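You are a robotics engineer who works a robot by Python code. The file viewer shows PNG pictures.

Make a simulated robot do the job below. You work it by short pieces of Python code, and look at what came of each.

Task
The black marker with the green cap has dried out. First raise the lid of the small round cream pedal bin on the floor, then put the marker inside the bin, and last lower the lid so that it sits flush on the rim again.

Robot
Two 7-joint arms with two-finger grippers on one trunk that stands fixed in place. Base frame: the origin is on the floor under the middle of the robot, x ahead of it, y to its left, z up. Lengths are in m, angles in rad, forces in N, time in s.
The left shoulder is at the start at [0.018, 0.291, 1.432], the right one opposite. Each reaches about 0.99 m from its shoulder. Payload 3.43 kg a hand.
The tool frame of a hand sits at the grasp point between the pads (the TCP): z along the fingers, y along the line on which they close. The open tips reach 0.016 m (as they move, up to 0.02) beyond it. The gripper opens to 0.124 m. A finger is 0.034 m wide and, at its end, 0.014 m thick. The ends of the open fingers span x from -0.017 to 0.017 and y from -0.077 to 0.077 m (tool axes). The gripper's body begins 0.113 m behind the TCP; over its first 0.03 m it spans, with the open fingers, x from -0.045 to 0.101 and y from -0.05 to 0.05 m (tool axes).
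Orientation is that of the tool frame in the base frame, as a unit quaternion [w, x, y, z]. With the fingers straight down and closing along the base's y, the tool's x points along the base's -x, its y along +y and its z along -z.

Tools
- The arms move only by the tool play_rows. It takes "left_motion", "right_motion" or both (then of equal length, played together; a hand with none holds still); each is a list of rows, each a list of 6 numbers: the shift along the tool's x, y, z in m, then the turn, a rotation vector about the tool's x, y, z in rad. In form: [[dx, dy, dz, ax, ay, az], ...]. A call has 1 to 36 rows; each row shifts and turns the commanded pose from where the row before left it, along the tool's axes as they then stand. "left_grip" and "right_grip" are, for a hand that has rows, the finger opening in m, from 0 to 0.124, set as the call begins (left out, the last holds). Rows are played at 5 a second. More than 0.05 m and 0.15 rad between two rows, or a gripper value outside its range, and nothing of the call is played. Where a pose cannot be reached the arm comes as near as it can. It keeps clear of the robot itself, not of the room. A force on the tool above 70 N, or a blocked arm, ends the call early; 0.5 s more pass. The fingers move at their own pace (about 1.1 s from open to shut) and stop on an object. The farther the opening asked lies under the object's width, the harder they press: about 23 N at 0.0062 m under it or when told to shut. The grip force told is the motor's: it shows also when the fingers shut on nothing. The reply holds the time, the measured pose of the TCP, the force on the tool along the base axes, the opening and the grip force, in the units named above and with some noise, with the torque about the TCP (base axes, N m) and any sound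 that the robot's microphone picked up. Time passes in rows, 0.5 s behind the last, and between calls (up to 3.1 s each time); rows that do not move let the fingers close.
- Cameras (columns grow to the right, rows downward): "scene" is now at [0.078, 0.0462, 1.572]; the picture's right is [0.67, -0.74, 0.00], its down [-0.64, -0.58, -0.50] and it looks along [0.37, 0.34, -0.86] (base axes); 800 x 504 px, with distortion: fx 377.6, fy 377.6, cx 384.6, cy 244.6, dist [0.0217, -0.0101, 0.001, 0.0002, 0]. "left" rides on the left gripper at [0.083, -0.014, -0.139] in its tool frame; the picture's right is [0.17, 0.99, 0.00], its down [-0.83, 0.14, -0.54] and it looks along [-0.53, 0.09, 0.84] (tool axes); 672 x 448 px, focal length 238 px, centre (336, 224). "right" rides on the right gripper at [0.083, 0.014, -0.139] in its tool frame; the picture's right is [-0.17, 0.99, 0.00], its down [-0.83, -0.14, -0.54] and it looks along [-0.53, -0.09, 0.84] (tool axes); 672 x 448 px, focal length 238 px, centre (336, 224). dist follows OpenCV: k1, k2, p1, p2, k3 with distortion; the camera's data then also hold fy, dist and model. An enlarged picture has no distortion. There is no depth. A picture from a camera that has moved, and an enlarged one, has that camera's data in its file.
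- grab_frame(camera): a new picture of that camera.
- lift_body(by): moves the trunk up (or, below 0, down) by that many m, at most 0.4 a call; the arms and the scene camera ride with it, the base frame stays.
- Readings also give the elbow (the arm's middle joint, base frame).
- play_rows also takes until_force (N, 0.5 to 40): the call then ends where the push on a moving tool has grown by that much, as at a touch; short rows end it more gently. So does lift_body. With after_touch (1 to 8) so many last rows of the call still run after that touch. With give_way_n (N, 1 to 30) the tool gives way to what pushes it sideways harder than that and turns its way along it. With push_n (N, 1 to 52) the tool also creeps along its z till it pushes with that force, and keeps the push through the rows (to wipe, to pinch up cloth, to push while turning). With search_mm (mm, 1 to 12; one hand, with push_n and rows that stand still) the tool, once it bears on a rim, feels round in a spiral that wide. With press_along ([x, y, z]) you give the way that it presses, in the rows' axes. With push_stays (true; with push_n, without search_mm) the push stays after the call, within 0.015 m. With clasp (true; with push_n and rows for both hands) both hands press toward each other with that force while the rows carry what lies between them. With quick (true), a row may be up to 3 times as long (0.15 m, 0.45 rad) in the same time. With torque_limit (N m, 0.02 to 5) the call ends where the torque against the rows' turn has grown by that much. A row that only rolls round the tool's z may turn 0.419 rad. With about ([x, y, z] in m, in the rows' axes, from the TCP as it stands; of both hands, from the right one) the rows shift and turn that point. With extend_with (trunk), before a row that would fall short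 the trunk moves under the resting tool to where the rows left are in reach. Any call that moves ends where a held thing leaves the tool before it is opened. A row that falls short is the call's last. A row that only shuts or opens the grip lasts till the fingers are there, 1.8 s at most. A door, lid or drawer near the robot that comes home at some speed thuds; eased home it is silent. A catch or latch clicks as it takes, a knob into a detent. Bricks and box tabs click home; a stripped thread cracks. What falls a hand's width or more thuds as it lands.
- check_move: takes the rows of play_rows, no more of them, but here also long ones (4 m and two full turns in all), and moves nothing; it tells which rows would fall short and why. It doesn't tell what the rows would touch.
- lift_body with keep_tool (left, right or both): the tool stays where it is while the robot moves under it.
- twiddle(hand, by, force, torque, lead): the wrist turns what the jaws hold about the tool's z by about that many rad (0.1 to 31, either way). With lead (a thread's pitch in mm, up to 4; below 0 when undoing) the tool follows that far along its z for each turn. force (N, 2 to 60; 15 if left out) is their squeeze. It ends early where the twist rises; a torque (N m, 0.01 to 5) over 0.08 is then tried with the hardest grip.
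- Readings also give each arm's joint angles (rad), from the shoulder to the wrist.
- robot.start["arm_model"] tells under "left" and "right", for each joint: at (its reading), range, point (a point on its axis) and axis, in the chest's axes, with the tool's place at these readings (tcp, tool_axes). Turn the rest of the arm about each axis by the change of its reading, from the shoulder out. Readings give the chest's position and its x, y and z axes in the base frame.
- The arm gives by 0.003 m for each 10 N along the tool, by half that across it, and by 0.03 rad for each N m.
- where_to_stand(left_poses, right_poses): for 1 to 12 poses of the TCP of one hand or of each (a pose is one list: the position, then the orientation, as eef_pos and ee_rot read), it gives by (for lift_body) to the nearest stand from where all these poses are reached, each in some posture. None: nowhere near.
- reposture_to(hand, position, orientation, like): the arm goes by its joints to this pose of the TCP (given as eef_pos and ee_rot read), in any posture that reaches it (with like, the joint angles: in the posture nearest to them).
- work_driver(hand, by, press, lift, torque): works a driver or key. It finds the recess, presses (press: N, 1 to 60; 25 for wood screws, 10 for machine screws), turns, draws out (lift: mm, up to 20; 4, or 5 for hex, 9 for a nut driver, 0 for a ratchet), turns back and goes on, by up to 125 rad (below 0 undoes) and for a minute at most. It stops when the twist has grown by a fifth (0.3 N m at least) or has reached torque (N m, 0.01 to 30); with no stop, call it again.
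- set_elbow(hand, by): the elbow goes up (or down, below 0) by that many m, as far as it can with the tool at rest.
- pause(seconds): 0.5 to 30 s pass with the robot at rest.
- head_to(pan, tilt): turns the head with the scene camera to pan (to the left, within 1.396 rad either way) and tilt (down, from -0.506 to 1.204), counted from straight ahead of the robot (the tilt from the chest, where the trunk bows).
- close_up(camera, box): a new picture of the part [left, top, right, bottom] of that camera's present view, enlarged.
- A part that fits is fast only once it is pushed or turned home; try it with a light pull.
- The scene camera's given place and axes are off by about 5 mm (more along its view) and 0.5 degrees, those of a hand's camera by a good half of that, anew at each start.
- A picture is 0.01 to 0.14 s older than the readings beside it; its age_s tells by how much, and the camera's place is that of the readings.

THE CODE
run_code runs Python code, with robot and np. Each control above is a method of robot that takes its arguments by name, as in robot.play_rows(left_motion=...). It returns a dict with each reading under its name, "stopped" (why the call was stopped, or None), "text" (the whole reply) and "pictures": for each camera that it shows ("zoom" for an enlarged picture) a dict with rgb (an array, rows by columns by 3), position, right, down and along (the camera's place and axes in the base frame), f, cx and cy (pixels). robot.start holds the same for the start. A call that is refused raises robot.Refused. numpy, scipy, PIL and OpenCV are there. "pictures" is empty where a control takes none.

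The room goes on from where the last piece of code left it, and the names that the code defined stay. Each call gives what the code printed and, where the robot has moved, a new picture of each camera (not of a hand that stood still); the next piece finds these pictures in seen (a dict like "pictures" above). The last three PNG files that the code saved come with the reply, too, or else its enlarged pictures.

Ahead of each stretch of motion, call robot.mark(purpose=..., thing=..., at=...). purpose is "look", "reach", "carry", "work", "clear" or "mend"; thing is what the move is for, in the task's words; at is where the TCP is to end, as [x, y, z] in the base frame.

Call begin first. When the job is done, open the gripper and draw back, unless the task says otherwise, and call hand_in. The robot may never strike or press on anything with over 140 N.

Request:
begin()

```text
The code runs in /workdir/runs/start0.
clock: 0.0
left_eef_pos: [0.2427, 0.3585, 0.7505]
left_ee_rot: [0.0, 0.0, 1.0, 0.0]
left_ft_force: [-0.2, 0.7, 0.3]
left_wrist_torque: [-0.02, -0.02, -0.01]
left_width: 0.124
left_grip_force: 0.0
left_joint angles: [-0.192, -0.106, 0.295, 1.854, -0.106, -1.47, -0.206]
left_elbow: [-0.0901, 0.2598, 1.0648]
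right_eef_pos: [0.3544, 0.0203, 0.8253]
right_ee_rot: [0.0, 0.0, 1.0, 0.001]
right_ft_force: [0.2, -0.2, -0.1]
right_wrist_torque: [0.0, -0.01, -0.01]
right_width: 0.1238
right_grip_force: 0.2
right_joint angles: [0.344, -0.115, -0.853, 1.491, 0.419, -1.695, 0.442]
right_elbow: [0.1021, -0.2244, 1.0603]
trunk travel left (down, up): [-0.576, 0.015]
chest position: [-0.003, 0.0006, 1.4353]
chest axes: [[0.9841, 0.0, -0.1776], [0.0, 1.0, 0.0], [0.1776, 0.0, 0.9841]]
head pan, tilt: [0.737, 1.044]
at 0 s; pictures: scene, right, left
```

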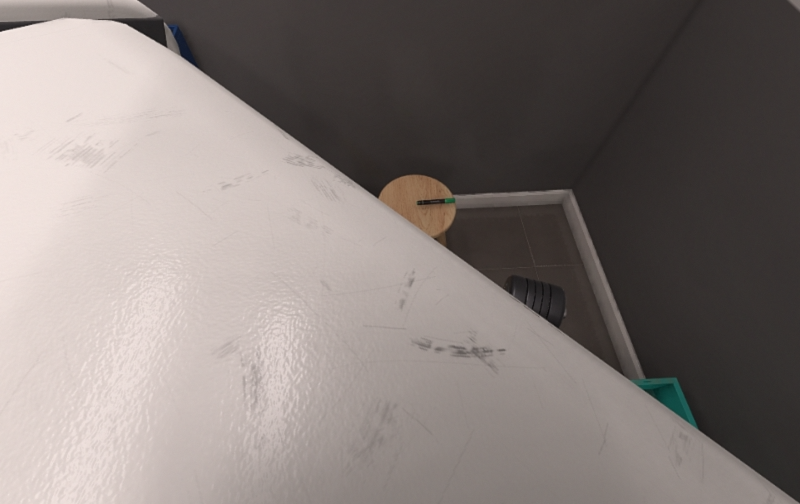

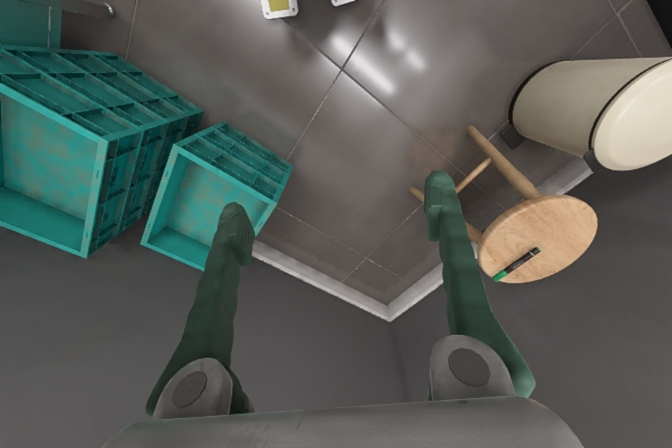

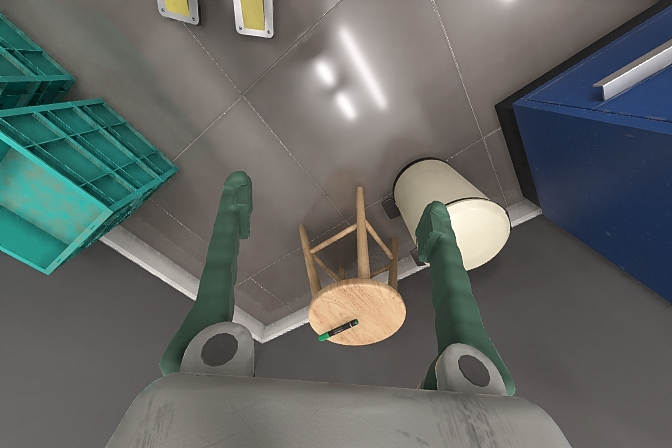

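```python
import json
s=robot.start
print(s.keys())
for k,v in s['pictures'].items():
    print(k,{a:(b if a!='rgb' else b.shape) for a,b in v.items()})
print(s['arm_model'])
print(s['text'])
```

```text
dict_keys(['stopped', 'text', 'clock', 'left_eef_pos', 'left_ee_rot', 'left_ft_force', 'left_wrist_torque', 'left_width', 'left_grip_force', 'left_joint angles', 'left_elbow', 'right_eef_pos', 'right_ee_rot', 'right_ft_force', 'right_wrist_torque', 'right_width', 'right_grip_force', 'right_joint angles', 'right_elbow', 'trunk travel left (down, up)', 'chest position', 'chest axes', 'head pan, tilt', 'pictures', 'arm_model'])
scene {'position': array([0.078 , 0.0462, 1.572 ]), 'right': array([ 0.6718, -0.7407,  0.    ]), 'down': array([-0.6399, -0.5803, -0.5037]), 'along': array([ 0.3731,  0.3384, -0.8639]), 'f': 377.6, 'cx': 384.6, 'cy': 244.6, 'fy': 377.6, 'dist': array([ 0.0217, -0.0101,  0.001 ,  0.0002,  0.    ]), 'model': 'radial', 'age_s': 0.039, 'rgb': (504, 800, 3)}
right {'position': array([0.2694, 0.0359, 0.9648]), 'right': array([0.1652, 0.9863, 0.0017]), 'down': array([ 0.8305, -0.14  ,  0.5392]), 'along': array([ 0.5321, -0.0876, -0.8421]), 'f': 238.1, 'cx': 336.0, 'cy': 224.0, 'age_s': 0.042, 'rgb': (448, 672, 3)}
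left {'position': array([0.1595, 0.3457, 0.8884]), 'right': array([-1.676e-01,  9.859e-01,  5.000e-04]), 'down': array([0.8303, 0.1408, 0.5392]), 'along': array([ 0.5315,  0.0908, -0.8422]), 'f': 238.1, 'cx': 336.0, 'cy': 224.0, 'age_s': 0.042, 'rgb': (448, 672, 3)}
{'left': {'at': [-0.19164, -0.10577, 0.29426, 1.85406, -0.10699, -1.46939, -0.2056], 'range': [[-1.15192, 2.96706], [-0.40143, 2.56563], [-2.56563, 2.56563], [0.03491, 2.51327], [-1.46608, 1.46608], [-2.00713, 2.00713], [-3.00197, 3.00197]], 'point': [[0.02, 0.2161, 0.0], [0.02, 0.291, 0.0], [-0.0019, 0.2788, -0.1127], [-0.0229, 0.2596, -0.3825], [0.2406, 0.3432, -0.3955], [0.319, 0.3595, -0.3896], [0.3288, 0.3595, -0.4437]], 'axis': [[0.0, -1.0, 0.0], [0.9817, 0.0, -0.1905], [0.1894, 0.1055, 0.9762], [0.304, -0.9516, 0.0439], [-0.0792, 0.0207, 0.9966], [0.201, -0.9789, 0.0363], [-0.1775, 0.0, 0.9841]], 'slides': [False, False, False, False, False, False, False], 'tcp': [0.3625, 0.3595, -0.6307], 'tool_axes': [[-0.9841, -0.0001, -0.1775], [-0.0001, 1.0, 0.0], [0.1775, 0.0, -0.9841]]}, 'right': {'at': [0.34435, -0.11519, -0.85416, 1.48999, 0.41888, -1.69489, 0.44227], 'range': [[-1.15192, 2.96706], [-0.40143, 2.56563], [-2.56563, 2.56563], [0.03491, 2.51327], [-1.46608, 1.46608], [-2.00713, 2.00713], [-3.00197, 3.00197]], 'point': [[0.02, -0.216, 0.0], [0.02, -0.291, 0.0], [0.0587, -0.2777, -0.1079], [0.1679, -0.2227, -0.3501], [0.346, -0.0131, -0.3184], [0.415, 0.021, -0.2958], [0.4248, 0.0211, -0.3499]], 'axis': [[0.0, -1.0, 0.0], [-0.9413, 0.0, -0.3375], [0.3353, 0.115, -0.9351], [0.7353, -0.6525, 0.1834], [0.2867, 0.0542, -0.9565], [0.4219, -0.9035, 0.0753], [0.178, 0.0012, -0.984]], 'slides': [False, False, False, False, False, False, False], 'tcp': [0.4586, 0.0213, -0.5369], 'tool_axes': [[-0.984, -0.0006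, -0.178], [-0.0008, 1.0, 0.001], [0.178, 0.0012, -0.984]]}}
clock: 0.0
left_eef_pos: [0.2427, 0.3585, 0.7505]
left_ee_rot: [0.0, 0.0, 1.0, 0.0]
left_ft_force: [-0.2, 0.7, 0.3]
left_wrist_torque: [-0.02, -0.02, -0.01]
left_width: 0.124
left_grip_force: 0.0
left_joint angles: [-0.192, -0.106, 0.295, 1.854, -0.106, -1.47, -0.206]
left_elbow: [-0.0901, 0.2598, 1.0648]
right_eef_pos: [0.3544, 0.0203, 0.8253]
right_ee_rot: [0.0, 0.0, 1.0, 0.001]
right_ft_force: [0.2, -0.2, -0.1]
right_wrist_torque: [0.0, -0.01, -0.01]
right_width: 0.1238
right_grip_force: 0.2
right_joint angles: [0.344, -0.115, -0.853, 1.491, 0.419, -1.695, 0.442]
right_elbow: [0.1021, -0.2244, 1.0603]
trunk travel left (down, up): [-0.576, 0.015]
chest position: [-0.003, 0.0006, 1.4353]
chest axes: [[0.9841, 0.0, -0.1776], [0.0, 1.0, 0.0], [0.1776, 0.0, 0.9841]]
head pan, tilt: [0.737, 1.044]
at 0 s; pictures: none, as the robot has not moved
```

```python
from PIL import Image
Z={}
Z['l_bin']=robot.close_up(camera='left',box=[365,140,535,290])['pictures']['zoom']
Z['r_bin']=robot.close_up(camera='right',box=[480,40,672,200])['pictures']['zoom']
Z['l_st']=robot.close_up(camera='left',box=[295,265,415,355])['pictures']['zoom']
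for k,v in Z.items():
    print(k,{a:(b if a!='rgb' else b.shape) for a,b in v.items()})
    Image.fromarray(v['rgb']).save(k+'.png')
```

```text
l_bin {'position': array([0.1595, 0.3457, 0.8884]), 'right': array([-1.676e-01,  9.859e-01,  5.000e-04]), 'down': array([0.8303, 0.1408, 0.5392]), 'along': array([ 0.5315,  0.0908, -0.8422]), 'f': 711.3, 'cx': -4.5, 'cy': 250.9, 'age_s': 0.042, 'rgb': (448, 672, 3)}
r_bin {'position': array([0.2694, 0.0359, 0.9648]), 'right': array([0.1652, 0.9863, 0.0017]), 'down': array([ 0.8305, -0.14  ,  0.5392]), 'along': array([ 0.5321, -0.0876, -0.8421]), 'f': 666.8, 'cx': -268.8, 'cy': 515.2, 'age_s': 0.042, 'rgb': (448, 672, 3)}
l_st {'position': array([0.1595, 0.3457, 0.8884]), 'right': array([-1.676e-01,  9.859e-01,  5.000e-04]), 'down': array([0.8303, 0.1408, 0.5392]), 'along': array([ 0.5315,  0.0908, -0.8422]), 'f': 1185.4, 'cx': 241.4, 'cy': -204.1, 'age_s': 0.042, 'rgb': (448, 672, 3)}
at 0 s; pictures: l_bin.png, r_bin.png, l_st.png
```

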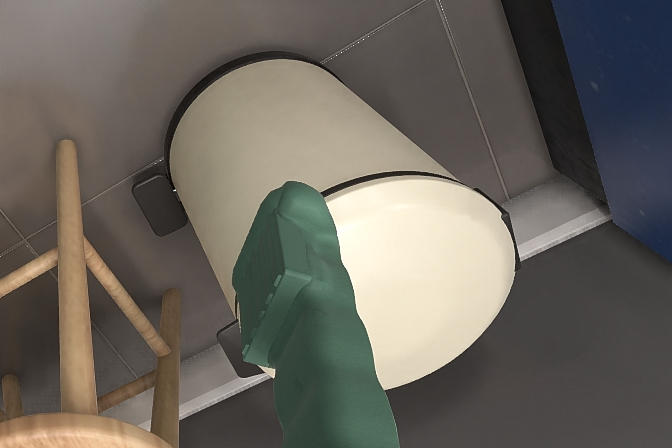

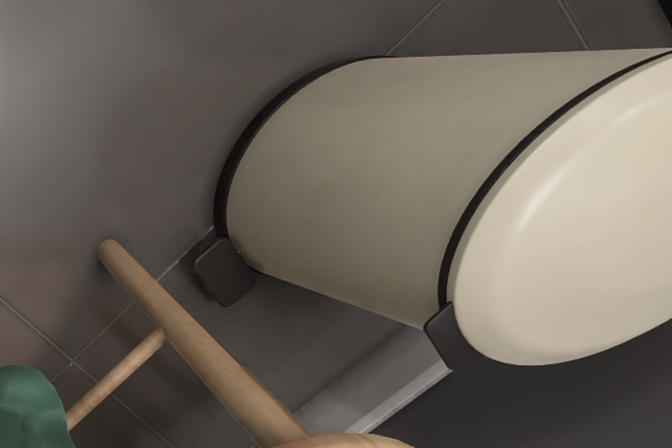

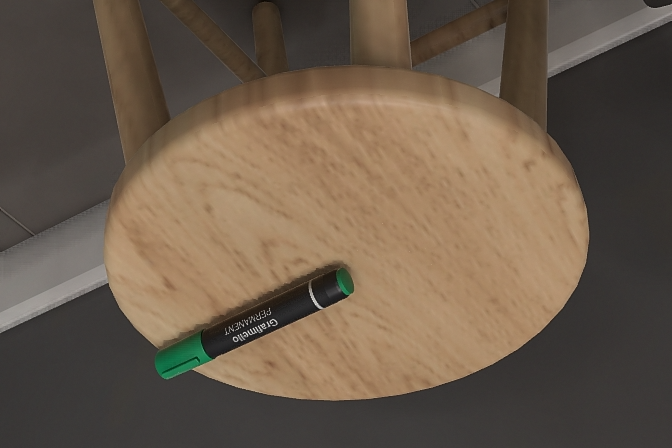

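```python
import cv2
from scipy.spatial.transform import Rotation as R
def ray(c,u,v):
    if 'dist' in c:
        K=np.array([[c['f'],0,c['cx']],[0,c.get('fy',c['f']),c['cy']],[0,0,1]])
        p=cv2.undistortPoints(np.array([[[u,v]]],float),K,np.array(c['dist']))[0,0]
        x,y=p
    else:
        x=(u-c['cx'])/c['f'];y=(v-c['cy'])/c['f']
    d=c['along']+x*c['right']+y*c['down']
    return np.array(c['position']),d/np.linalg.norm(d)
def tri(*obs):
    A=np.zeros((3,3));b=np.zeros(3);rs=[]
    for c,u,v in obs:
        o,d=ray(c,u,v);M=np.eye(3)-np.outer(d,d);A+=M;b+=M@o;rs.append((o,d))
    p=np.linalg.solve(A,b)
    return p,[float(np.linalg.norm(np.cross(p-o,d))) for o,d in rs]
def onz(c,u,v,z):
    o,d=ray(c,u,v);return o+d*(z-o[2])/d[2]
def proj(c,p):
    q=np.asarray(p,float)-c['position']
    x=q@c['right']/(q@c['along']);y=q@c['down']/(q@c['along'])
    if 'dist' in c:
        k1,k2,p1,p2,k3=c['dist'];r2=x*x+y*y;s=1+k1*r2+k2*r2*r2
        x,y=x*s+2*p1*x*y+p2*(r2+2*x*x),y*s+p1*(r2+2*y*y)+2*p2*x*y
    return np.stack([c['cx']+c['f']*x,c['cy']+c['f']*y],-1)
np.set_printoptions(precision=4,suppress=True)
P0=s['pictures']
Z['r_st']=robot.close_up(camera='right',box=[465,190,615,290])['pictures']['zoom']
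Z['s_st']=robot.close_up(camera='scene',box=[360,165,480,245])['pictures']['zoom']
for k in ['r_st','s_st']:
    Image.fromarray(Z[k]['rgb']).save(k+'.png')
print('pedal',tri((Z['l_bin'],160,205),(Z['r_bin'],224,272)))
print('tab',tri((Z['l_bin'],218,333),(Z['r_bin'],425,325)),tri((Z['l_bin'],241,377),(Z['r_bin'],452,370)))
print('foot',tri((Z['l_bin'],66,143),(Z['r_bin'],106,246)))
```

```text
pedal (array([0.5746, 0.6383, 0.0612]), [0.0008016238471822519, 0.0008016238471825375])
tab (array([0.5513, 0.6287, 0.3603]), [0.0021964107906330965, 0.002196410790633065]) (array([0.6016, 0.6703, 0.3602]), [0.0023340909095769537, 0.002334090909577035])
foot (array([0.5278, 0.504 , 0.0162]), [0.0011667527779459057, 0.001166752777945894])
at 0 s; pictures: r_st.png, s_st.png
```

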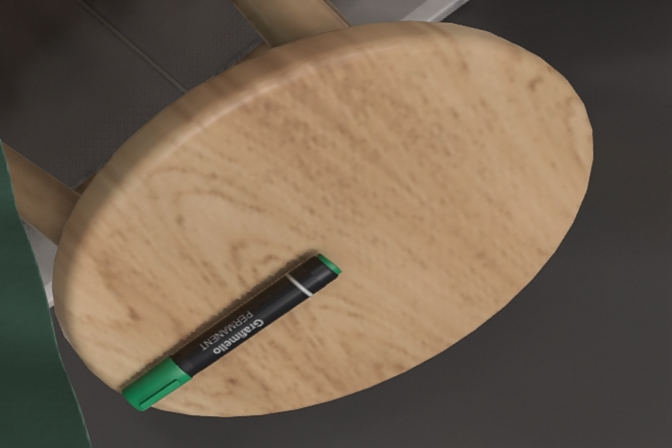

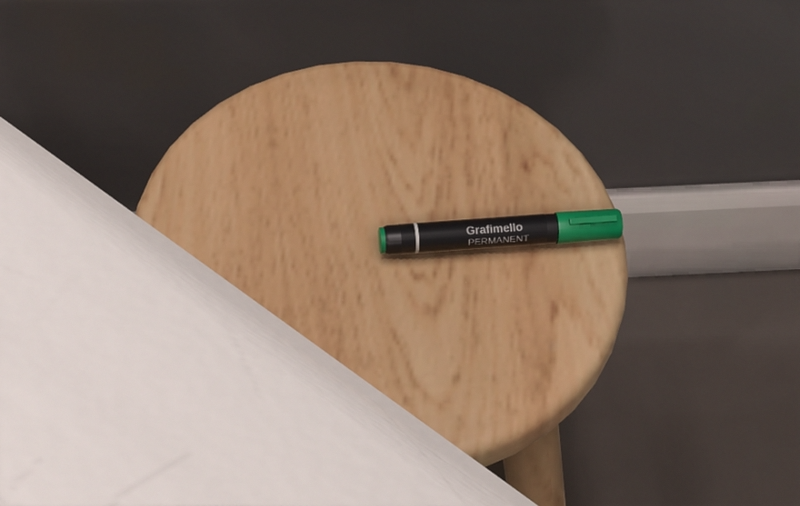

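```python
A,e=tri((Z['l_st'],346,280),(Z['r_st'],331,263),(Z['s_st'],379,240));print('tail',A,e)
B,e=tri((Z['l_st'],160,366),(Z['r_st'],130,400),(Z['s_st'],623,223));print('cap end',B,e)
C,e=tri((Z['l_st'],207,345),(Z['r_st'],180,367),(Z['s_st'],556,228));print('cap begin',C,e)
print(np.linalg.norm(A-B),(A+B)/2,np.degrees(np.arctan2(*(B-A)[[1,0]])))
from scipy.optimize import least_squares
def fitcirc(obs,x0,fixz=None):
    def f(x):
        z=x[3] if fixz is None else fixz
        return [np.linalg.norm(onz(c,u,v,z)[:2]-x[:2])-x[2] for c,u,v in obs]
    r=least_squares(f,x0);return r.x,np.round(r.fun,4)
st=[(Z['l_st'],u,v) for u,v in [(105,260),(130,320),(230,384),(340,400),(450,381),(540,328),(588,240)]]+[(Z['r_st'],u,v) for u,v in [(60,325),(110,385),(230,416),(350,388),(470,325),(560,240),(593,145)]]+[(Z['s_st'],u,v) for u,v in [(140,200),(200,117),(280,74),(370,61),(470,77),(560,130),(610,195)]]
print('stool',fitcirc(st,[.6,.4,.13,.45]))
lid=[(Z['l_bin'],u,v) for u,v in [(330,196),(370,181),(410,175),(450,181),(490,202),(512,240),(515,275),(500,310),(470,345),(430,373),(390,389)]]+[(Z['r_bin'],u,v) for u,v in [(660,59),(600,92),(550,132),(500,187),(465,245),(453,295),(465,340),(490,360),(530,365),(600,350),(660,324)]]
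print('lid',fitcirc(lid,[.5,.75,.12,.36]))
base=[(Z['l_bin'],u,v) for u,v in [(165,150),(175,112),(200,80),(240,57),(280,51),(315,60)]]+[(Z['r_bin'],u,v) for u,v in [(213,210),(222,170),(250,125),(290,85),(330,63),(370,56)]]
print('base',fitcirc(base,[.5,.75,.12,.01]))
for u,v in [(476,188),(508,212),(521,265),(502,213)]:
    print('hinge',onz(Z['l_bin'],u,v,.36))
```

```text
tail [0.768  0.516  0.4503] [0.004781903476041908, 0.00362718711673069, 0.0039024483890339845]
cap end [0.8733 0.4182 0.4494] [0.00434891814213997, 0.0037522792149556642, 0.0042192308257484375]
cap begin [0.8439 0.4439 0.451 ] [0.004412192229796365, 0.002814362480266754, 0.0037145991345403652]
0.14372136229208546 [0.8206 0.4671 0.4499] -42.88997890876704
stool (array([0.7704, 0.5175, 0.1483, 0.4332]), array([ 0.0015,  0.0003, -0.0011, -0.0024, -0.005 , -0.0081, -0.0053,
        0.0003, -0.0051, -0.0007, -0.0019,  0.0018,  0.0075,  0.0075,
       -0.0037, -0.0007,  0.0019,  0.003 ,  0.0046,  0.0035,  0.0022]))
lid (array([0.476 , 0.7342, 0.1209, 0.3834]), array([ 0.0015,  0.0031,  0.004 ,  0.0027,  0.0016, -0.0005,  0.0008,
       -0.0009, -0.0026, -0.0038, -0.0052, -0.0027, -0.0027, -0.0032,
       -0.0032, -0.0016, -0.0007,  0.0012,  0.0029,  0.0021,  0.0018,
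        0.0053]))
base (array([0.4788, 0.7465, 0.1206, 0.0319]), array([-0.0012,  0.0004,  0.0016,  0.0013,  0.0006, -0.0002,  0.0012,
        0.0002, -0.0026, -0.001 , -0.0002, -0.    ]))
hinge [0.3644 0.7879 0.36  ]
hinge [0.381  0.8269 0.36  ]
hinge [0.4291 0.8683 0.36  ]
hinge [0.3828 0.8224 0.36  ]
at 0 s; pictures: none, as the robot has not moved
```

```python
L=P0['left'];Rr=P0['right'];S=P0['scene']
print('wall floor line',[onz(L,u,v,0) for u,v in [(265,327),(305,305),(410,255),(520,200),(120,228)]])
print('cabinet floor',[onz(L,u,v,0) for u,v in [(496,104),(522,195),(640,0)]])
print('small crate top corner',tri((L,113,210),(Rr,277,204)),'bottom',tri((L,177,170),(Rr,293,165)))
print('crate',tri((L,47,274),(S,632,381)))
print('feet',[onz(L,u,v,0.05) for u,v in [(160,18),(198,24),(237,35),(273,37)]])
def quat(M):
    q=R.from_matrix(M).as_quat();return [float(q[3]),*map(float,q[:3])]
def mat(q): return R.from_quat([q[1],q[2],q[3],q[0]]).as_matrix()
def frame(z,y):
    z=np.array(z,float);z/=np.linalg.norm(z);y=np.array(y,float);y-=z*(y@z);y/=np.linalg.norm(y)
    return np.stack([np.cross(y,z),y,z],1)
def pose(p,M): return [*map(float,p),*quat(M)]
fr=np.array([.707,-.707,0]);ax=np.array([.707,.707,0]);up=np.array([0,0,1.])
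H=np.array([.39,.835,.36])
def lidrot(a): return R.from_rotvec(-ax/np.linalg.norm(ax)*a).as_matrix()
print(lidrot(1.57)@fr)
```

```text
wall floor line [array([1.5315, 0.1382, 0.    ]), array([1.2865, 0.3596, 0.    ]), array([0.8357, 0.824 , 0.    ]), array([0.475 , 1.1769, 0.    ]), array([ 0.9028, -0.5082,  0.    ])]
cabinet floor [array([0.1598, 0.8901, 0.    ]), array([0.4526, 1.1718, 0.    ]), array([-0.1459,  1.1473,  0.    ])]
small crate top corner (array([ 0.5715, -0.1946,  0.3265]), [0.0008593249646768418, 0.0008593249646768005]) bottom (array([ 0.5536, -0.1806,  0.0434]), [0.004532080506564247, 0.004532080506564222])
crate (array([ 0.7221, -0.333 ,  0.4288]), [0.008675269890857441, 0.008675269890857738])
feet [array([ 0.1192, -0.1409,  0.05  ]), array([ 0.115 , -0.0419,  0.05  ]), array([0.1213, 0.0613, 0.05  ]), array([0.109 , 0.1598, 0.05  ])]
[ 0.0006 -0.0006  0.9998]
at 0 s; pictures: none, as the robot has not moved
```

```python
T0=np.array([.577,.65,.36])
md=np.array([np.cos(np.radians(-43)),np.sin(np.radians(-43)),0]);mn=np.array([-md[1],md[0],0])
Mm=frame([0,0,-1],mn)
pm=pose([.815,.472,.45],Mm)
pb=pose([.49,.73,.25],Mm)
for sg in (1,-1):
    M0=frame(ax,sg*up)
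    print('sg',sg,'x axis',M0[:,0])
    ps=[pose(H+lidrot(a)@(T0-H),lidrot(a)@M0) for a in np.radians([0,30,60,90,105])]
    print(robot.where_to_stand(left_poses=ps)['text'])
    print(robot.where_to_stand(left_poses=ps+[pm,pb])['text'])
print('marker L',robot.where_to_stand(left_poses=[pm])['text'])
print('bin L',robot.where_to_stand(left_poses=[pb])['text'])
print('marker R',robot.where_to_stand(right_poses=[pm])['text'])
print('bin R',robot.where_to_stand(right_poses=[pose([.49,.70,.45],frame([0,1,-.6],[1,0,0]))])['text'])
print('big crate bottom corner',tri((L,74,82),(Rr,203,112)))
o,d=ray(Rr,107,141)
for z in [.3,.4,.5,.6]: print(onz(Rr,107,141,z),onz(Rr,88,257,z),onz(Rr,0,85,z))
print('small crate top',[onz(Rr,u,v,.3265) for u,v in [(175,144),(277,204),(141,243)]])
```

```text
sg 1 x axis [-0.7071  0.7071  0.    ]
by: -0.5
by: None
sg -1 x axis [ 0.7071 -0.7071  0.    ]
by: -0.5
by: None
marker L by: None
bin L by: -0.5
marker R by: None
bin R by: None
big crate bottom corner (array([ 0.3163, -0.4478,  0.0342]), [0.0056314826004918725, 0.005631482600491863])
[ 0.3233 -0.6004  0.3   ] [ 0.6801 -0.9445  0.3   ] [ 0.1628 -0.7656  0.3   ]
[ 0.3152 -0.5047  0.4   ] [ 0.6183 -0.7971  0.4   ] [ 0.1788 -0.6451  0.4   ]
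[ 0.3071 -0.4089  0.5   ] [ 0.5565 -0.6496  0.5   ] [ 0.1949 -0.5245  0.5   ]
[ 0.299  -0.3132  0.6   ] [ 0.4948 -0.5021  0.6   ] [ 0.2109 -0.4039  0.6   ]
small crate top [array([ 0.3575, -0.4049,  0.3265]), array([ 0.5724, -0.1943,  0.3265]), array([ 0.6387, -0.687 ,  0.3265])]
at 0 s; pictures: scene
```

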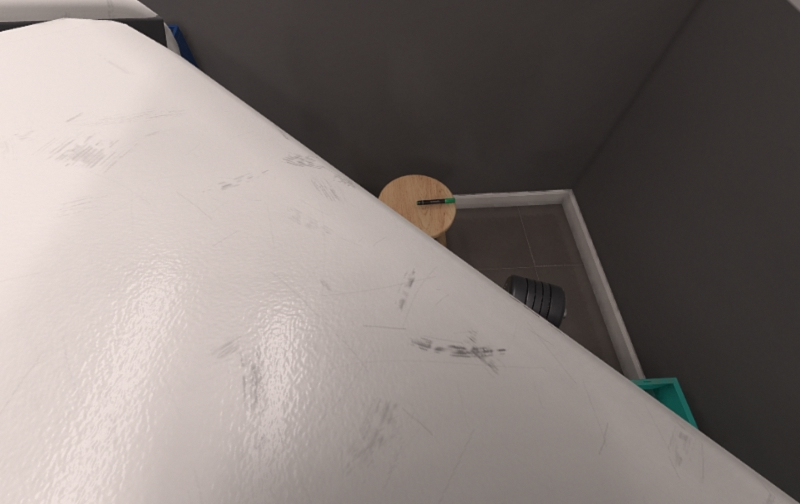

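```python
def Mmark(a,b):
    # a: lean along marker axis, b: roll about marker axis (fingers point away from robot)
    M=frame([0,0,-1],mn)
    M=R.from_rotvec(-mn*np.radians(a)).as_matrix()@M
    M=R.from_rotvec(md*np.radians(b)).as_matrix()@M
    return M
print(Mmark(20,20)[:,2])
for a,b in [(10,0),(20,0),(30,0),(45,0),(0,10),(0,20),(0,30),(15,10),(20,15),(30,10),(30,20),(30,30)]:
    r=robot.where_to_stand(left_poses=[pose([.815,.472,.452],Mmark(a,b))])
    print(a,b,r['text'])
```

```text
[ 0.4693  0.0018 -0.883 ]
10 0 by: -0.5
20 0 by: -0.5
30 0 by: -0.5
45 0 by: -0.5
0 10 by: -0.5
0 20 by: -0.5
0 30 by: -0.5
15 10 by: -0.5
20 15 by: -0.5
30 10 by: -0.5
30 20 by: -0.5
30 30 by: -0.5
at 0 s; pictures: scene
```

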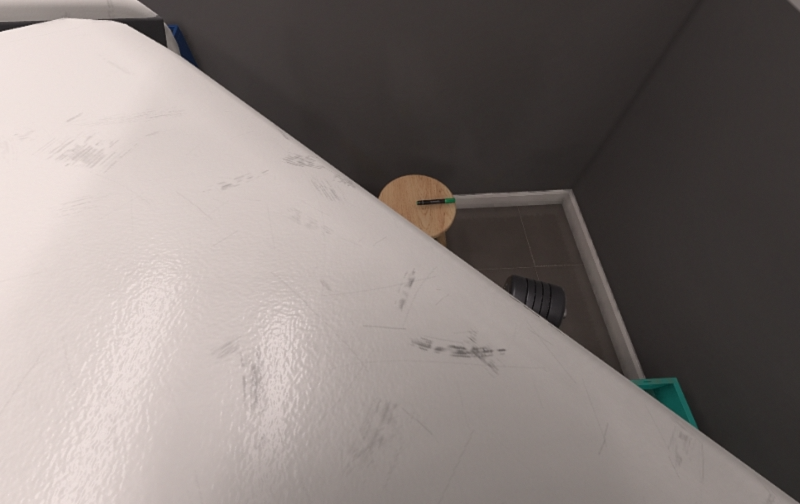

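```python
robot.mark(purpose='reach',thing='lid of the pedal bin',at=[0.56,0.645,0.36])
r=robot.lift_body(by=-0.36)
print(r['text'])
last=r
```

```text
clock: 2.1
left_eef_pos: [0.2421, 0.3601, 0.7182]
left_ee_rot: [-0.001, 0.0, 1.0, 0.001]
left_ft_force: [0.2, -0.5, 0.6]
left_wrist_torque: [0.01, 0.0, -0.01]
left_width: 0.124
left_grip_force: 0.0
left_joint angles: [-0.129, -0.143, 0.251, 1.888, 0.253, -1.452, -0.538]
left_elbow: [-0.0825, 0.2459, 1.0346]
left hand out of reach, approached as far as the arm can: row 1 (row 1: the arm would meet the robot's body; short by 0.329 m and 0.0 rad)
right_eef_pos: [0.3544, 0.0212, 0.7943]
right_ee_rot: [0.001, -0.001, 1.0, 0.001]
right_ft_force: [0.3, -0.2, -0.3]
right_wrist_torque: [-0.03, 0.01, -0.02]
right_width: 0.1238
right_grip_force: 0.1
right_joint angles: [0.422, -0.084, -0.906, 1.548, 0.431, -1.71, 0.478]
right_elbow: [0.1154, -0.2319, 1.0227]
trunk travel left (down, up): [-0.545, 0.046]
chest position: [0.0221, -0.0001, 1.4053]
chest axes: [[0.9601, 0.0, -0.2796], [0.0, 1.0, 0.0001], [0.2796, -0.0001, 0.9601]]
head pan, tilt: [0.206, 1.044]
at 2 s; pictures: scene, right, left
```

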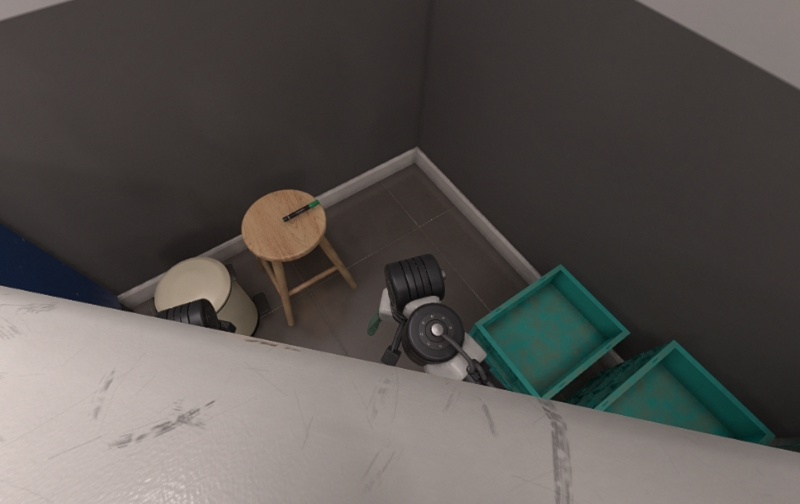

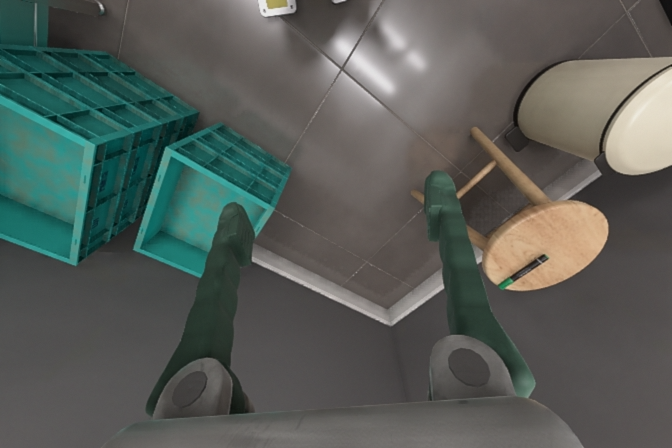

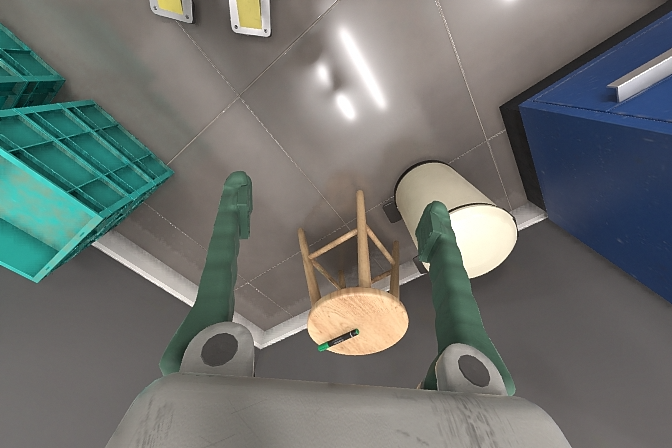

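```python
P1=dict(seen)
AM=s['arm_model']
def fk(q,hand='left',chest=None):
    m=AM[hand];Rm=np.eye(3);t=np.zeros(3);pts=[]
    for i in range(7):
        p=np.array(m['point'][i]);a=np.array(m['axis'][i]);a/=np.linalg.norm(a)
        pts.append(Rm@p+t)
        Ri=R.from_rotvec(a*(q[i]-m['at'][i])).as_matrix()
        t=t+Rm@(p-Ri@p);Rm=Rm@Ri
    tcp=Rm@np.array(m['tcp'])+t;M=Rm@np.array(m['tool_axes']).T
    cp,cR=chest
    return cp+cR@tcp,cR@M,[cp+cR@p for p in pts]
def chest_of(r): return np.array(r['chest position']),np.array(r['chest axes']).T
print(fk(last['left_joint angles'],chest=chest_of(last))[:2])
def ik(p,M,q0,chest,hand='left',w=0.01):
    rg=np.array(AM[hand]['range']);q0=np.clip(q0,rg[:,0]+1e-3,rg[:,1]-1e-3)
    def f(q):
        a,b,_=fk(q,hand,chest)
        return np.r_[a-p,0.3*R.from_matrix(b@M.T).as_rotvec(),w*(q-q0)*0.3]
    r=least_squares(f,q0,bounds=(rg[:,0],rg[:,1]))
    return r.x,np.linalg.norm(r.fun[:6])
from scipy.spatial.transform import Slerp
def interp(p0,M0,p1,M1,n):
    sl=Slerp([0,1],R.from_matrix([M0,M1]))
    return [(p0+(p1-p0)*t,sl(t).as_matrix()) for t in np.arange(1,n+1)/n]
low=(np.array([.11,0,.92]),R.from_rotvec([0,.8,0]).as_matrix())
for sg in (1,-1):
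    M0=frame(ax,sg*up);q=np.array(last['left_joint angles'])
    for p,M in interp(np.array(last['left_eef_pos']),mat(last['left_ee_rot']),np.array([.46,.55,.88]),M0,10):
        q,e=ik(p,M,q,chest_of(last))
    print(sg,q,e)
    q,e=ik(np.array([.46,.55,.38]),M0,q,low);print('low',q,e,fk(q,chest=low)[2][3])
    for a in np.radians([0,30,60,90,110]):
        q,e=ik(H+lidrot(a)@(T0-H),lidrot(a)@M0,q,low);print('  ',q,round(e,4),fk(q,chest=low)[2][3])
Z['s_bin']=robot.close_up(camera='scene',box=[140,245,280,345])['pictures']['zoom']
```

```text
(array([0.2432, 0.36  , 0.7187]), array([[-1.    , -0.0003, -0.0028],
       [-0.0003,  1.    ,  0.0022],
       [ 0.0028,  0.0022, -1.    ]]))
1 [ 1.3246  0.6238 -2.5656  1.5192 -0.0329 -1.9506  1.3768] 3.3103252703054904e-05
low [ 1.7674  0.6791 -2.5656  1.6036 -0.1344 -2.0071  1.539 ] 0.02611726958876638 [0.3642 0.5191 0.7072]
   [ 1.8005  0.6436 -2.5656  1.2202 -0.3234 -1.6744  1.7045] 0.0001 [0.3773 0.508  0.711 ]
   [ 2.1183  0.9201 -2.5656  1.6825 -0.786  -1.8479  2.4843] 0.0001 [0.3564 0.5866 0.8178]
   [ 2.3621  1.2572 -2.5656  1.9586 -1.0484 -1.9508  3.002 ] 0.0373 [0.259  0.6517 0.8775]
   [-1.006   2.5656 -0.9255  1.7887  1.2366 -1.8889  3.002 ] 0.0213 [0.4197 0.5222 0.8149]
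   [-1.0931  2.281  -0.7862  1.4761  1.4661 -1.7459  3.002 ] 0.0477 [0.3384 0.5977 0.8102]
-1 [ 0.2435 -0.4014  0.8272  1.518  -0.0932  0.3595  1.2999] 2.4727637771722985e-05
low [ 0.5536 -0.4014  0.7523  1.6204 -0.0465  0.4005  1.4424] 8.975359589183448e-06 [0.0582 0.1608 0.5481]
   [ 0.8511 -0.1234  0.7897  1.235  -0.0049  0.3869  1.4458] 0.0 [0.1662 0.2663 0.5226]
   [ 0.8204 -0.2251  0.9088  1.7259 -0.1325 -0.0093  1.9404] 0.0 [0.1515 0.2298 0.5254]
   [ 0.7888 -0.1252  1.0991  1.9683 -0.3303 -0.2809  2.6635] 0.0001 [0.1342 0.2713 0.5201]
   [ 1.5039  0.2008  2.1606  1.7937 -1.4661 -0.6577  3.002 ] 0.0093 [0.3509 0.3939 0.6107]
   [ 1.5828  0.473   2.3905  1.4756 -1.4661 -0.8454  3.002 ] 0.0477 [0.3418 0.4859 0.6533]
at 2 s; pictures: 031_zoom.png
```

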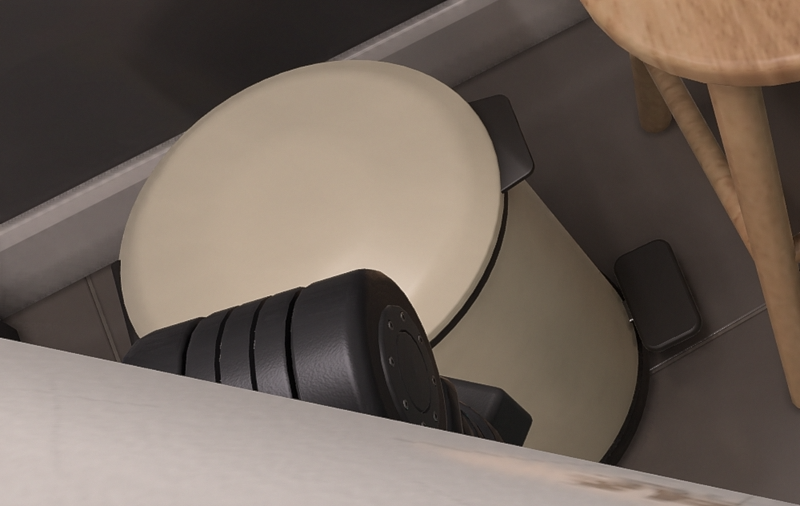

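```python
def rows_from(p0,M0,path):
    rows=[];p=np.array(p0,float);M=M0.copy()
    for p1,M1 in path:
        rows.append([*map(float,M.T@(p1-p)),*map(float,R.from_matrix(M.T@M1).as_rotvec())]);p=p1;M=M1
    return rows
def cur(hand='left'): return np.array(last[hand+'_eef_pos']),mat(last[hand+'_ee_rot'])
pmk=pose([.815,.472,.452],Mmark(15,10))
print(robot.where_to_stand(left_poses=[pmk])['text'])
for z in [.25,.3,.35,.4,.45,.5,.6,.7,.79]:
    print(z,robot.where_to_stand(left_poses=[pmk],right_poses=[[.3544,.021,z,0,0,1,0]])['text'])
def az(a): return np.array([np.cos(np.radians(a)),np.sin(np.radians(a)),0])
Mg=frame(az(62),up)
pre=np.array([.51,.54,.37])
print('pre',robot.where_to_stand(left_poses=[pmk,pose(pre,Mg)])['text'])
p0,M0=cur()
path=interp(p0,M0,pre+[0,0,.5],Mg,16)
q=np.array(last['left_joint angles'])
for p,M in path:
    q,e=ik(p,M,q,chest_of(last));print(q,round(e,4),fk(q,chest=chest_of(last))[2][5])
print(robot.check_move(left_motion=rows_from(p0,M0,path))['text'])
```

```text
by: -0.5
0.25 by: -0.4
0.3 by: -0.5
0.35 by: -0.5
0.4 by: -0.4
0.45 by: -0.4
0.5 by: None
0.6 by: None
0.7 by: None
0.79 by: None
pre by: -0.5
[-0.1489  0.0302  0.0524  1.9007  0.3552 -1.435  -0.4113] 0.0 [0.2531 0.3475 0.9714]
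[-0.1243  0.228  -0.1619  1.9027  0.4659 -1.4424 -0.2695] 0.0001 [0.2632 0.3358 0.9773]
[-0.0496  0.4232 -0.3914  1.8957  0.5599 -1.4712 -0.115 ] 0.0001 [0.2729 0.3246 0.9809]
[ 0.0747  0.5893 -0.6348  1.8818  0.6143 -1.5165  0.0499] 0.0001 [0.2822 0.3144 0.9821]
[ 0.234   0.7076 -0.8783  1.8629  0.6188 -1.5699  0.2159] 0.0001 [0.2912 0.3052 0.9812]
[ 0.4023  0.7762 -1.1014  1.8393  0.5828 -1.6242  0.3694] 0.0 [0.3    0.2972 0.9781]
[ 0.5581  0.8061 -1.2922  1.8101  0.5265 -1.6755  0.5003] 0.0 [0.3087 0.2908 0.9731]
[ 0.692   0.8104 -1.4505  1.7745  0.4656 -1.7228  0.6064] 0.0 [0.3174 0.286  0.9663]
[ 0.8035  0.7991 -1.5821  1.7323  0.4079 -1.7654  0.6904] 0.0 [0.326  0.2831 0.9579]
[ 0.8954  0.7782 -1.6934  1.6836  0.356  -1.8032  0.7567] 0.0 [0.3349 0.2822 0.948 ]
[ 0.9707  0.7514 -1.79    1.6286  0.3102 -1.8358  0.8093] 0.0 [0.3439 0.2833 0.9368]
[ 1.0323  0.7208 -1.8757  1.5671  0.27   -1.863   0.8513] 0.0 [0.3533 0.2867 0.9246]
[ 1.0821  0.6876 -1.9534  1.499   0.2345 -1.8848  0.8853] 0.0 [0.363  0.2924 0.9116]
[ 1.1214  0.6525 -2.025   1.4237  0.2032 -1.9008  0.9128] 0.0 [0.3731 0.3004 0.898 ]
[ 1.1508  0.616  -2.0918  1.3404  0.1755 -1.9107  0.9353] 0.0 [0.3838 0.3109 0.8841]
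[ 1.1705  0.5781 -2.1547  1.2476  0.1509 -1.9138  0.9537] 0.0 [0.395  0.3237 0.87  ]
every row is in reach
at 2 s; pictures: scene
```

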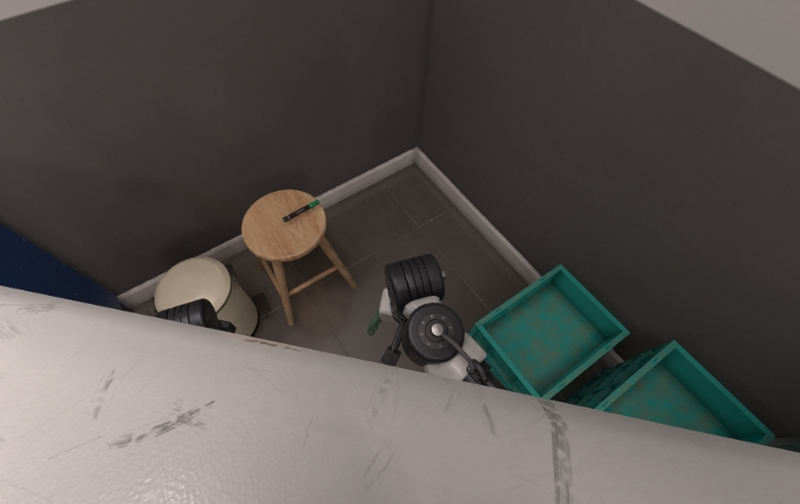

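```python
rg=np.array(AM['left']['range'])
def ikfix(p,M,q0,chest,j=2):
    idx=[i for i in range(7) if i!=j]
    def full(x):
        q=np.array(q0,float);q[idx]=x;return q
    def f(x):
        a,b,_=fk(full(x),'left',chest)
        return np.r_[a-p,0.3*R.from_matrix(b@M.T).as_rotvec()]
    x0=np.clip(np.array(q0)[idx],rg[idx,0]+1e-3,rg[idx,1]-1e-3)
    r=least_squares(f,x0,bounds=(rg[idx,0],rg[idx,1]));return full(r.x),np.linalg.norm(r.fun)
G=np.array([.56,.645,.36])
for name,p,M,ch in [('high pre',pre+[0,0,.5],Mg,chest_of(last)),('low pre',pre,Mg,low),('grasp',G,Mg,low),('open50',H+lidrot(.9)@(G-H),lidrot(.9)@Mg,low),('open',H+lidrot(1.8)@(G-H),lidrot(1.8)@Mg,low)]:
    print(name)
    q=np.array([.5,0,1.6,1.4,0,.4,-1.7])
    for j3 in np.arange(1.6,-2.5,-.4):
        q[2]=j3;q,e=ikfix(p,M,q,ch)
        print('  ',np.round(q,2),round(e,3),np.round(fk(q,chest=ch)[2][3],2))
```

```text
high pre
   [ 0.8  -0.4   1.6   0.99 -0.63  0.68 -2.55] 0.028 [0.22 0.17 1.08]
   [ 0.67 -0.4   1.2   1.06 -0.15  0.74 -2.17] 0.029 [0.19 0.17 1.06]
   [ 0.51 -0.4   0.8   1.21  0.33  0.61 -1.84] 0.005 [0.15 0.16 1.05]
   [ 0.42 -0.26  0.4   1.16  0.77  0.47 -1.53] 0.0 [0.12 0.2  1.03]
   [ 0.41 -0.07  0.    1.05  1.14  0.24 -1.24] 0.0 [0.12 0.26 1.02]
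   [ 0.46  0.09 -0.4   0.92  1.4  -0.08 -1.04] 0.0 [0.14 0.31 1.03]
   [ 0.59  0.2  -0.8   0.67  1.47 -0.42 -0.76] 0.03 [0.18 0.34 1.04]
   [ 0.73  0.09 -1.2   0.21  1.47 -0.77 -0.44] 0.03 [0.22 0.29 1.06]
   [ 0.76  0.19 -1.6   0.31  1.47 -1.17 -0.38] 0.029 [0.22 0.33 1.06]
   [ 0.85  0.28 -2.    0.46  1.47 -1.54 -0.29] 0.026 [0.23 0.37 1.07]
   [ 1.    0.34 -2.4   0.68  1.47 -1.89 -0.17] 0.017 [0.27 0.4  1.11]
low pre
   [ 1.18 -0.4   1.6   1.03 -0.73  0.72 -2.47] 0.05 [0.26 0.17 0.56]
   [ 1.03 -0.4   1.2   1.12 -0.23  0.78 -2.09] 0.053 [0.22 0.17 0.55]
   [ 0.87 -0.4   0.8   1.29  0.27  0.64 -1.75] 0.028 [0.17 0.16 0.54]
   [ 0.73 -0.31  0.4   1.37  0.71  0.45 -1.52] 0.0 [0.13 0.19 0.53]
   [ 0.71 -0.08  0.    1.28  1.13  0.24 -1.26] 0.0 [0.12 0.26 0.52]
   [ 0.76  0.13 -0.4   1.17  1.45 -0.06 -1.08] 0.0 [0.14 0.33 0.52]
   [ 0.86  0.37 -0.8   1.05  1.47 -0.4  -0.82] 0.067 [0.17 0.41 0.54]
   [ 1.16  0.03 -1.2   0.03  1.47 -0.75 -0.26] 0.058 [0.27 0.27 0.55]
   [ 1.14  0.06 -1.6   0.04  1.47 -1.14 -0.2 ] 0.057 [0.25 0.28 0.54]
   [ 1.2   0.18 -2.    0.22  1.47 -1.54 -0.18] 0.058 [0.26 0.33 0.55]
   [ 1.34  0.28 -2.4   0.47  1.47 -1.91 -0.1 ] 0.055 [0.3  0.38 0.57]
grasp
   [ 1.29 -0.33  1.6   1.16 -0.51  0.45 -2.35] 0.0 [0.3  0.2  0.57]
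   [ 1.12 -0.32  1.2   1.19 -0.11  0.51 -2.04] 0.0 [0.25 0.2  0.55]
   [ 0.97 -0.22  0.8   1.18  0.32  0.49 -1.71] 0.0 [0.21 0.23 0.53]
   [ 0.89 -0.06  0.4   1.11  0.74  0.37 -1.37] 0.0 [0.19 0.28 0.53]
   [ 0.88  0.12  0.    1.    1.08  0.14 -1.08] 0.0 [0.19 0.34 0.53]
   [ 0.92  0.27 -0.4   0.89  1.3  -0.16 -0.86] 0.0 [0.2  0.38 0.54]
   [ 1.    0.39 -0.8   0.81  1.44 -0.49 -0.69] 0.0 [0.22 0.42 0.55]
   [ 1.11  0.45 -1.2   0.67  1.47 -0.81 -0.49] 0.01 [0.25 0.43 0.57]
   [ 1.22  0.49 -1.6   0.64  1.47 -1.15 -0.33] 0.011 [0.27 0.44 0.58]
   [ 1.35  0.54 -2.    0.72  1.47 -1.47 -0.19] 0.006 [0.29 0.46 0.6 ]
   [ 1.59  0.62 -2.4   1.02  1.04 -1.76  0.36] 0.0 [0.34 0.5  0.66]
open50
   [ 1.41 -0.4   1.6   2.05 -0.44 -0.6  -1.22] 0.004 [0.33 0.17 0.6 ]
   [ 1.09 -0.36  1.2   2.06 -0.13 -0.56 -1.07] 0.0 [0.24 0.18 0.55]
   [ 0.79 -0.17  0.8   2.06  0.22 -0.57 -0.88] 0.0 [0.14 0.25 0.52]
   [ 0.54  0.19  0.4   2.05  0.65 -0.63 -0.65] 0.0 [0.05 0.38 0.54]
   [ 0.41  0.65  0.    2.02  1.1  -0.77 -0.41] 0.0 [0.04 0.52 0.61]
   [ 0.48  0.99 -0.4   1.99  1.45 -0.92 -0.26] 0.0 [0.08 0.61 0.69]
   [ 0.66  1.26 -0.8   1.95  1.47 -1.07  0.07] 0.021 [0.13 0.65 0.76]
   [ 0.96  1.37 -1.2   1.96  1.47 -1.14  0.22] 0.027 [0.15 0.66 0.8 ]
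   [ 1.31  1.4  -1.6   1.96  1.47 -1.19  0.31] 0.03 [0.17 0.67 0.82]
   [ 1.67  1.41 -2.    1.96  1.47 -1.22  0.38] 0.031 [0.18 0.67 0.84]
   [ 2.02  1.39 -2.4   1.96  1.47 -1.27  0.45] 0.033 [0.2  0.67 0.85]
open
   [ 0.7   0.28  1.6   1.85 -1.09 -0.53  0.8 ] 0.0 [0.09 0.43 0.55]
   [ 0.14  0.39  1.2   1.9  -0.5  -0.33  1.11] 0.0 [-0.08  0.46  0.63]
   [-0.83  0.93  0.8   1.89  0.56 -0.34  1.7 ] 0.0 [-0.09  0.61  0.9 ]
   [-0.9   1.23  0.4   1.75  1.17 -0.45  1.75] 0.05 [0.   0.66 0.89]
   [-0.8   1.47  0.    1.6   1.47 -0.61  1.87] 0.07 [0.08 0.67 0.87]
   [-0.54  1.63 -0.4   1.53  1.47 -0.76  2.04] 0.074 [0.14 0.68 0.88]
   [-0.35  1.86 -0.8   1.65  1.47 -0.93  2.24] 0.05 [0.21 0.67 0.92]
   [ 0.06  1.9  -1.2   1.78  1.47 -0.8   2.2 ] 0.01 [0.2  0.67 0.97]
   [ 0.66  1.85 -1.6   1.82  1.34 -0.67  2.09] 0.0 [0.13 0.67 0.98]
   [ 1.29  1.88 -2.    1.84  1.15 -0.56  2.  ] 0.0 [0.07 0.67 0.98]
   [ 2.25  2.15 -2.4   1.88  0.7  -0.36  1.71] 0.009 [-0.07  0.62  0.9 ]
at 2 s; pictures: none, as the robot has not moved
```

```python
def Mpr(azm,pitch,roll):
    z=az(azm)*np.cos(np.radians(pitch))-up*np.sin(np.radians(pitch))
    M=frame(z,az(azm+90))
    return M@R.from_rotvec([0,0,np.radians(roll)]).as_matrix()
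print(Mpr(60,0,90),frame(az(60),up))
for cfg in [(50,45,45),(45,45,50),(45,40,60)]:
    Mi=Mpr(*cfg);pi_=np.array([.48,.55,.74])
    p0,M0=cur()
    path=interp(p0,M0,pi_,Mi,10)
    q=np.array(last['left_joint angles'])
    for p,M in path:
        q,e=ik(p,M,q,chest_of(last))
    print(cfg,R.from_matrix(M0.T@Mi).magnitude(),R.from_matrix(Mi.T@Mpr(57,0,90)).magnitude(),q,round(e,4),fk(q,chest=chest_of(last))[2][3])
    q,e=ik(np.array([.48,.55,.47]),Mi,q,low);print(q,e,fk(q,chest=low)[2][3])
    for p,M in interp(np.array([.48,.55,.47]),Mi,np.array([.53,.59,.36]),Mpr(57,0,90),6):
        q,e=ik(p,M,q,low)
    print(q,e,fk(q,chest=low)[2][3])
    print(robot.check_move(left_motion=rows_from(p0,M0,path))['text'])
```

```text
[[-0.866 -0.     0.5  ]
 [ 0.5    0.     0.866]
 [-0.     1.     0.   ]] [[-0.866  0.     0.5  ]
 [ 0.5    0.     0.866]
 [ 0.     1.     0.   ]]
(50, 45, 45) 0.7898631768827581 1.0675140151692366 [ 0.2085  0.1647  0.0136  1.3982  0.5824 -0.7099 -0.394 ] 0.0 [0.0449 0.3544 1.0188]
[ 0.6946  0.0289  0.146   2.2028  1.3771 -1.1054 -1.5471] 0.0004028560854671962 [0.1151 0.3067 0.5199]
[ 0.7294  0.1371 -0.1724  1.1737  1.1675  0.081  -1.0722] 3.2943112178110665e-05 [0.1285 0.3381 0.5224]
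every row is in reach
(45, 45, 50) 0.7898631768827582 1.0020605885479064 [ 0.1711  0.1835  0.0442  1.4294  0.4674 -0.6897 -0.4737] 0.0 [0.0308 0.3625 1.0204]
[ 0.5463  0.2978 -0.0083  2.223   1.2341 -1.2258 -1.2278] 0.0005547198580272885 [0.0626 0.4036 0.5414]
[ 0.7535  0.214  -0.3332  1.1333  1.28   -0.0354 -0.9914] 3.649360514720515e-05 [0.1367 0.3624 0.5263]
every row is in reach
(45, 40, 60) 0.9083133805798915 0.8455492740440568 [ 0.1598  0.2763 -0.1314  1.3906  0.5775 -0.6247 -0.5137] 0.0 [0.0271 0.3918 1.0273]
[ 0.4704  0.3003 -0.0217  2.2249  1.0794 -1.0938 -1.2112] 0.0002498499786206009 [0.0352 0.4041 0.5472]
[ 0.7407  0.1779 -0.2558  1.1527  1.2279  0.0216 -1.0287] 3.52429147609122e-05 [0.1324 0.3511 0.5243]
every row is in reach
at 2 s; pictures: scene
```

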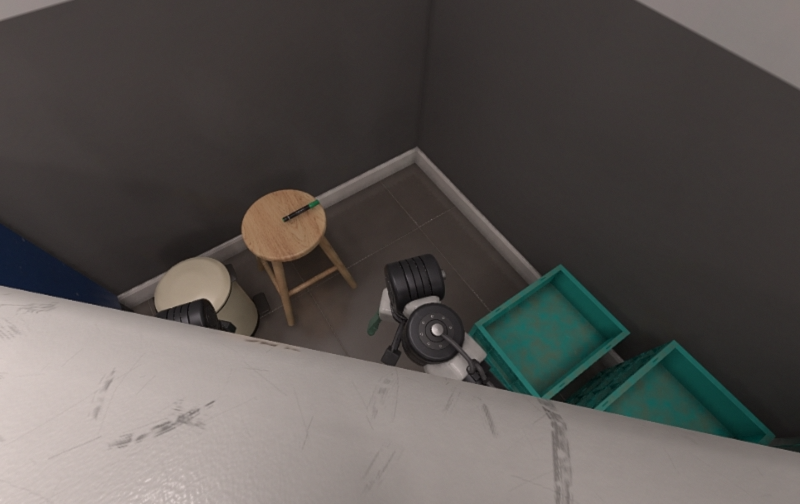

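```python
def short(r):
    print('\n'.join(l for l in r['text'].split('\n') if not l.startswith('right_') or 'pos' in l or 'elbow' in l))
def play(path,grip=None,start=None,**kw):
    global last,cmd
    p0,M0=start if start is not None else cur()
    rows=rows_from(p0,M0,path)
    if grip is not None: kw['left_grip']=grip
    last=robot.play_rows(left_motion=rows,**kw);cmd=path[-1]
    short(last);return last
def ease(p0,M0,p1,M1,n):
    sl=Slerp([0,1],R.from_matrix([M0,M1]))
    ts=np.arange(1,n+1)/n;ts=0.5*ts+0.5*(3*ts**2-2*ts**3)
    return [(p0+(p1-p0)*t,sl(min(t,1)).as_matrix()) for t in ts]
robot.mark(purpose='reach',thing='lid of the pedal bin',at=[0.56,0.645,0.36])
p0,M0=cur()
play(ease(p0,M0,np.array([.50,.56,.75]),Mpr(47,35,65),11),grip=0.05)
if last['stopped'] is None:
    last=robot.lift_body(by=-0.3);short(last)
```

```text
clock: 4.8
left_eef_pos: [0.5031, 0.5596, 0.7497]
left_ee_rot: [0.26, 0.137, 0.876, 0.383]
left_ft_force: [-0.1, 0.3, 0.4]
left_wrist_torque: [0.0, 0.02, 0.0]
left_width: 0.0496
left_grip_force: 0.0
left_joint angles: [0.251, 0.389, -0.375, 1.299, 0.731, -0.644, -0.431]
left_elbow: [0.0603, 0.4265, 1.0402]
right_eef_pos: [0.3543, 0.0212, 0.7941]
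right_elbow: [0.1121, -0.2383, 1.0249]
left joints allow a turn about the tool's z of: [5.236, -1.92]
trunk travel left (down, up): [-0.545, 0.046]
chest position: [0.0225, 0.0, 1.4048]
chest axes: [[0.9597, 0.0, -0.281], [0.0, 1.0, 0.0], [0.281, 0.0, 0.9597]]
head pan, tilt: [0.199, 1.044]
clock: 9.0
left_eef_pos: [0.4999, 0.5601, 0.4519]
left_ee_rot: [0.26, 0.137, 0.876, 0.383]
left_ft_force: [-0.4, 0.5, -0.8]
left_wrist_torque: [-0.02, -0.01, 0.02]
left_width: 0.0496
left_grip_force: 0.1
left_joint angles: [0.414, 0.295, -0.164, 1.497, 0.717, -0.552, -0.599]
left_elbow: [0.0513, 0.3974, 0.7259]
right_eef_pos: [0.3556, 0.0217, 0.4951]
right_elbow: [0.1502, -0.266, 0.7108]
trunk travel left (down, up): [-0.245, 0.346]
chest position: [0.0988, -0.001, 1.1068]
chest axes: [[0.7856, 0.0, -0.6188], [0.0, 1.0, 0.0], [0.6188, 0.0, 0.7856]]
head pan, tilt: [0.199, 1.044]
at 9 s; pictures: scene, right, left
```

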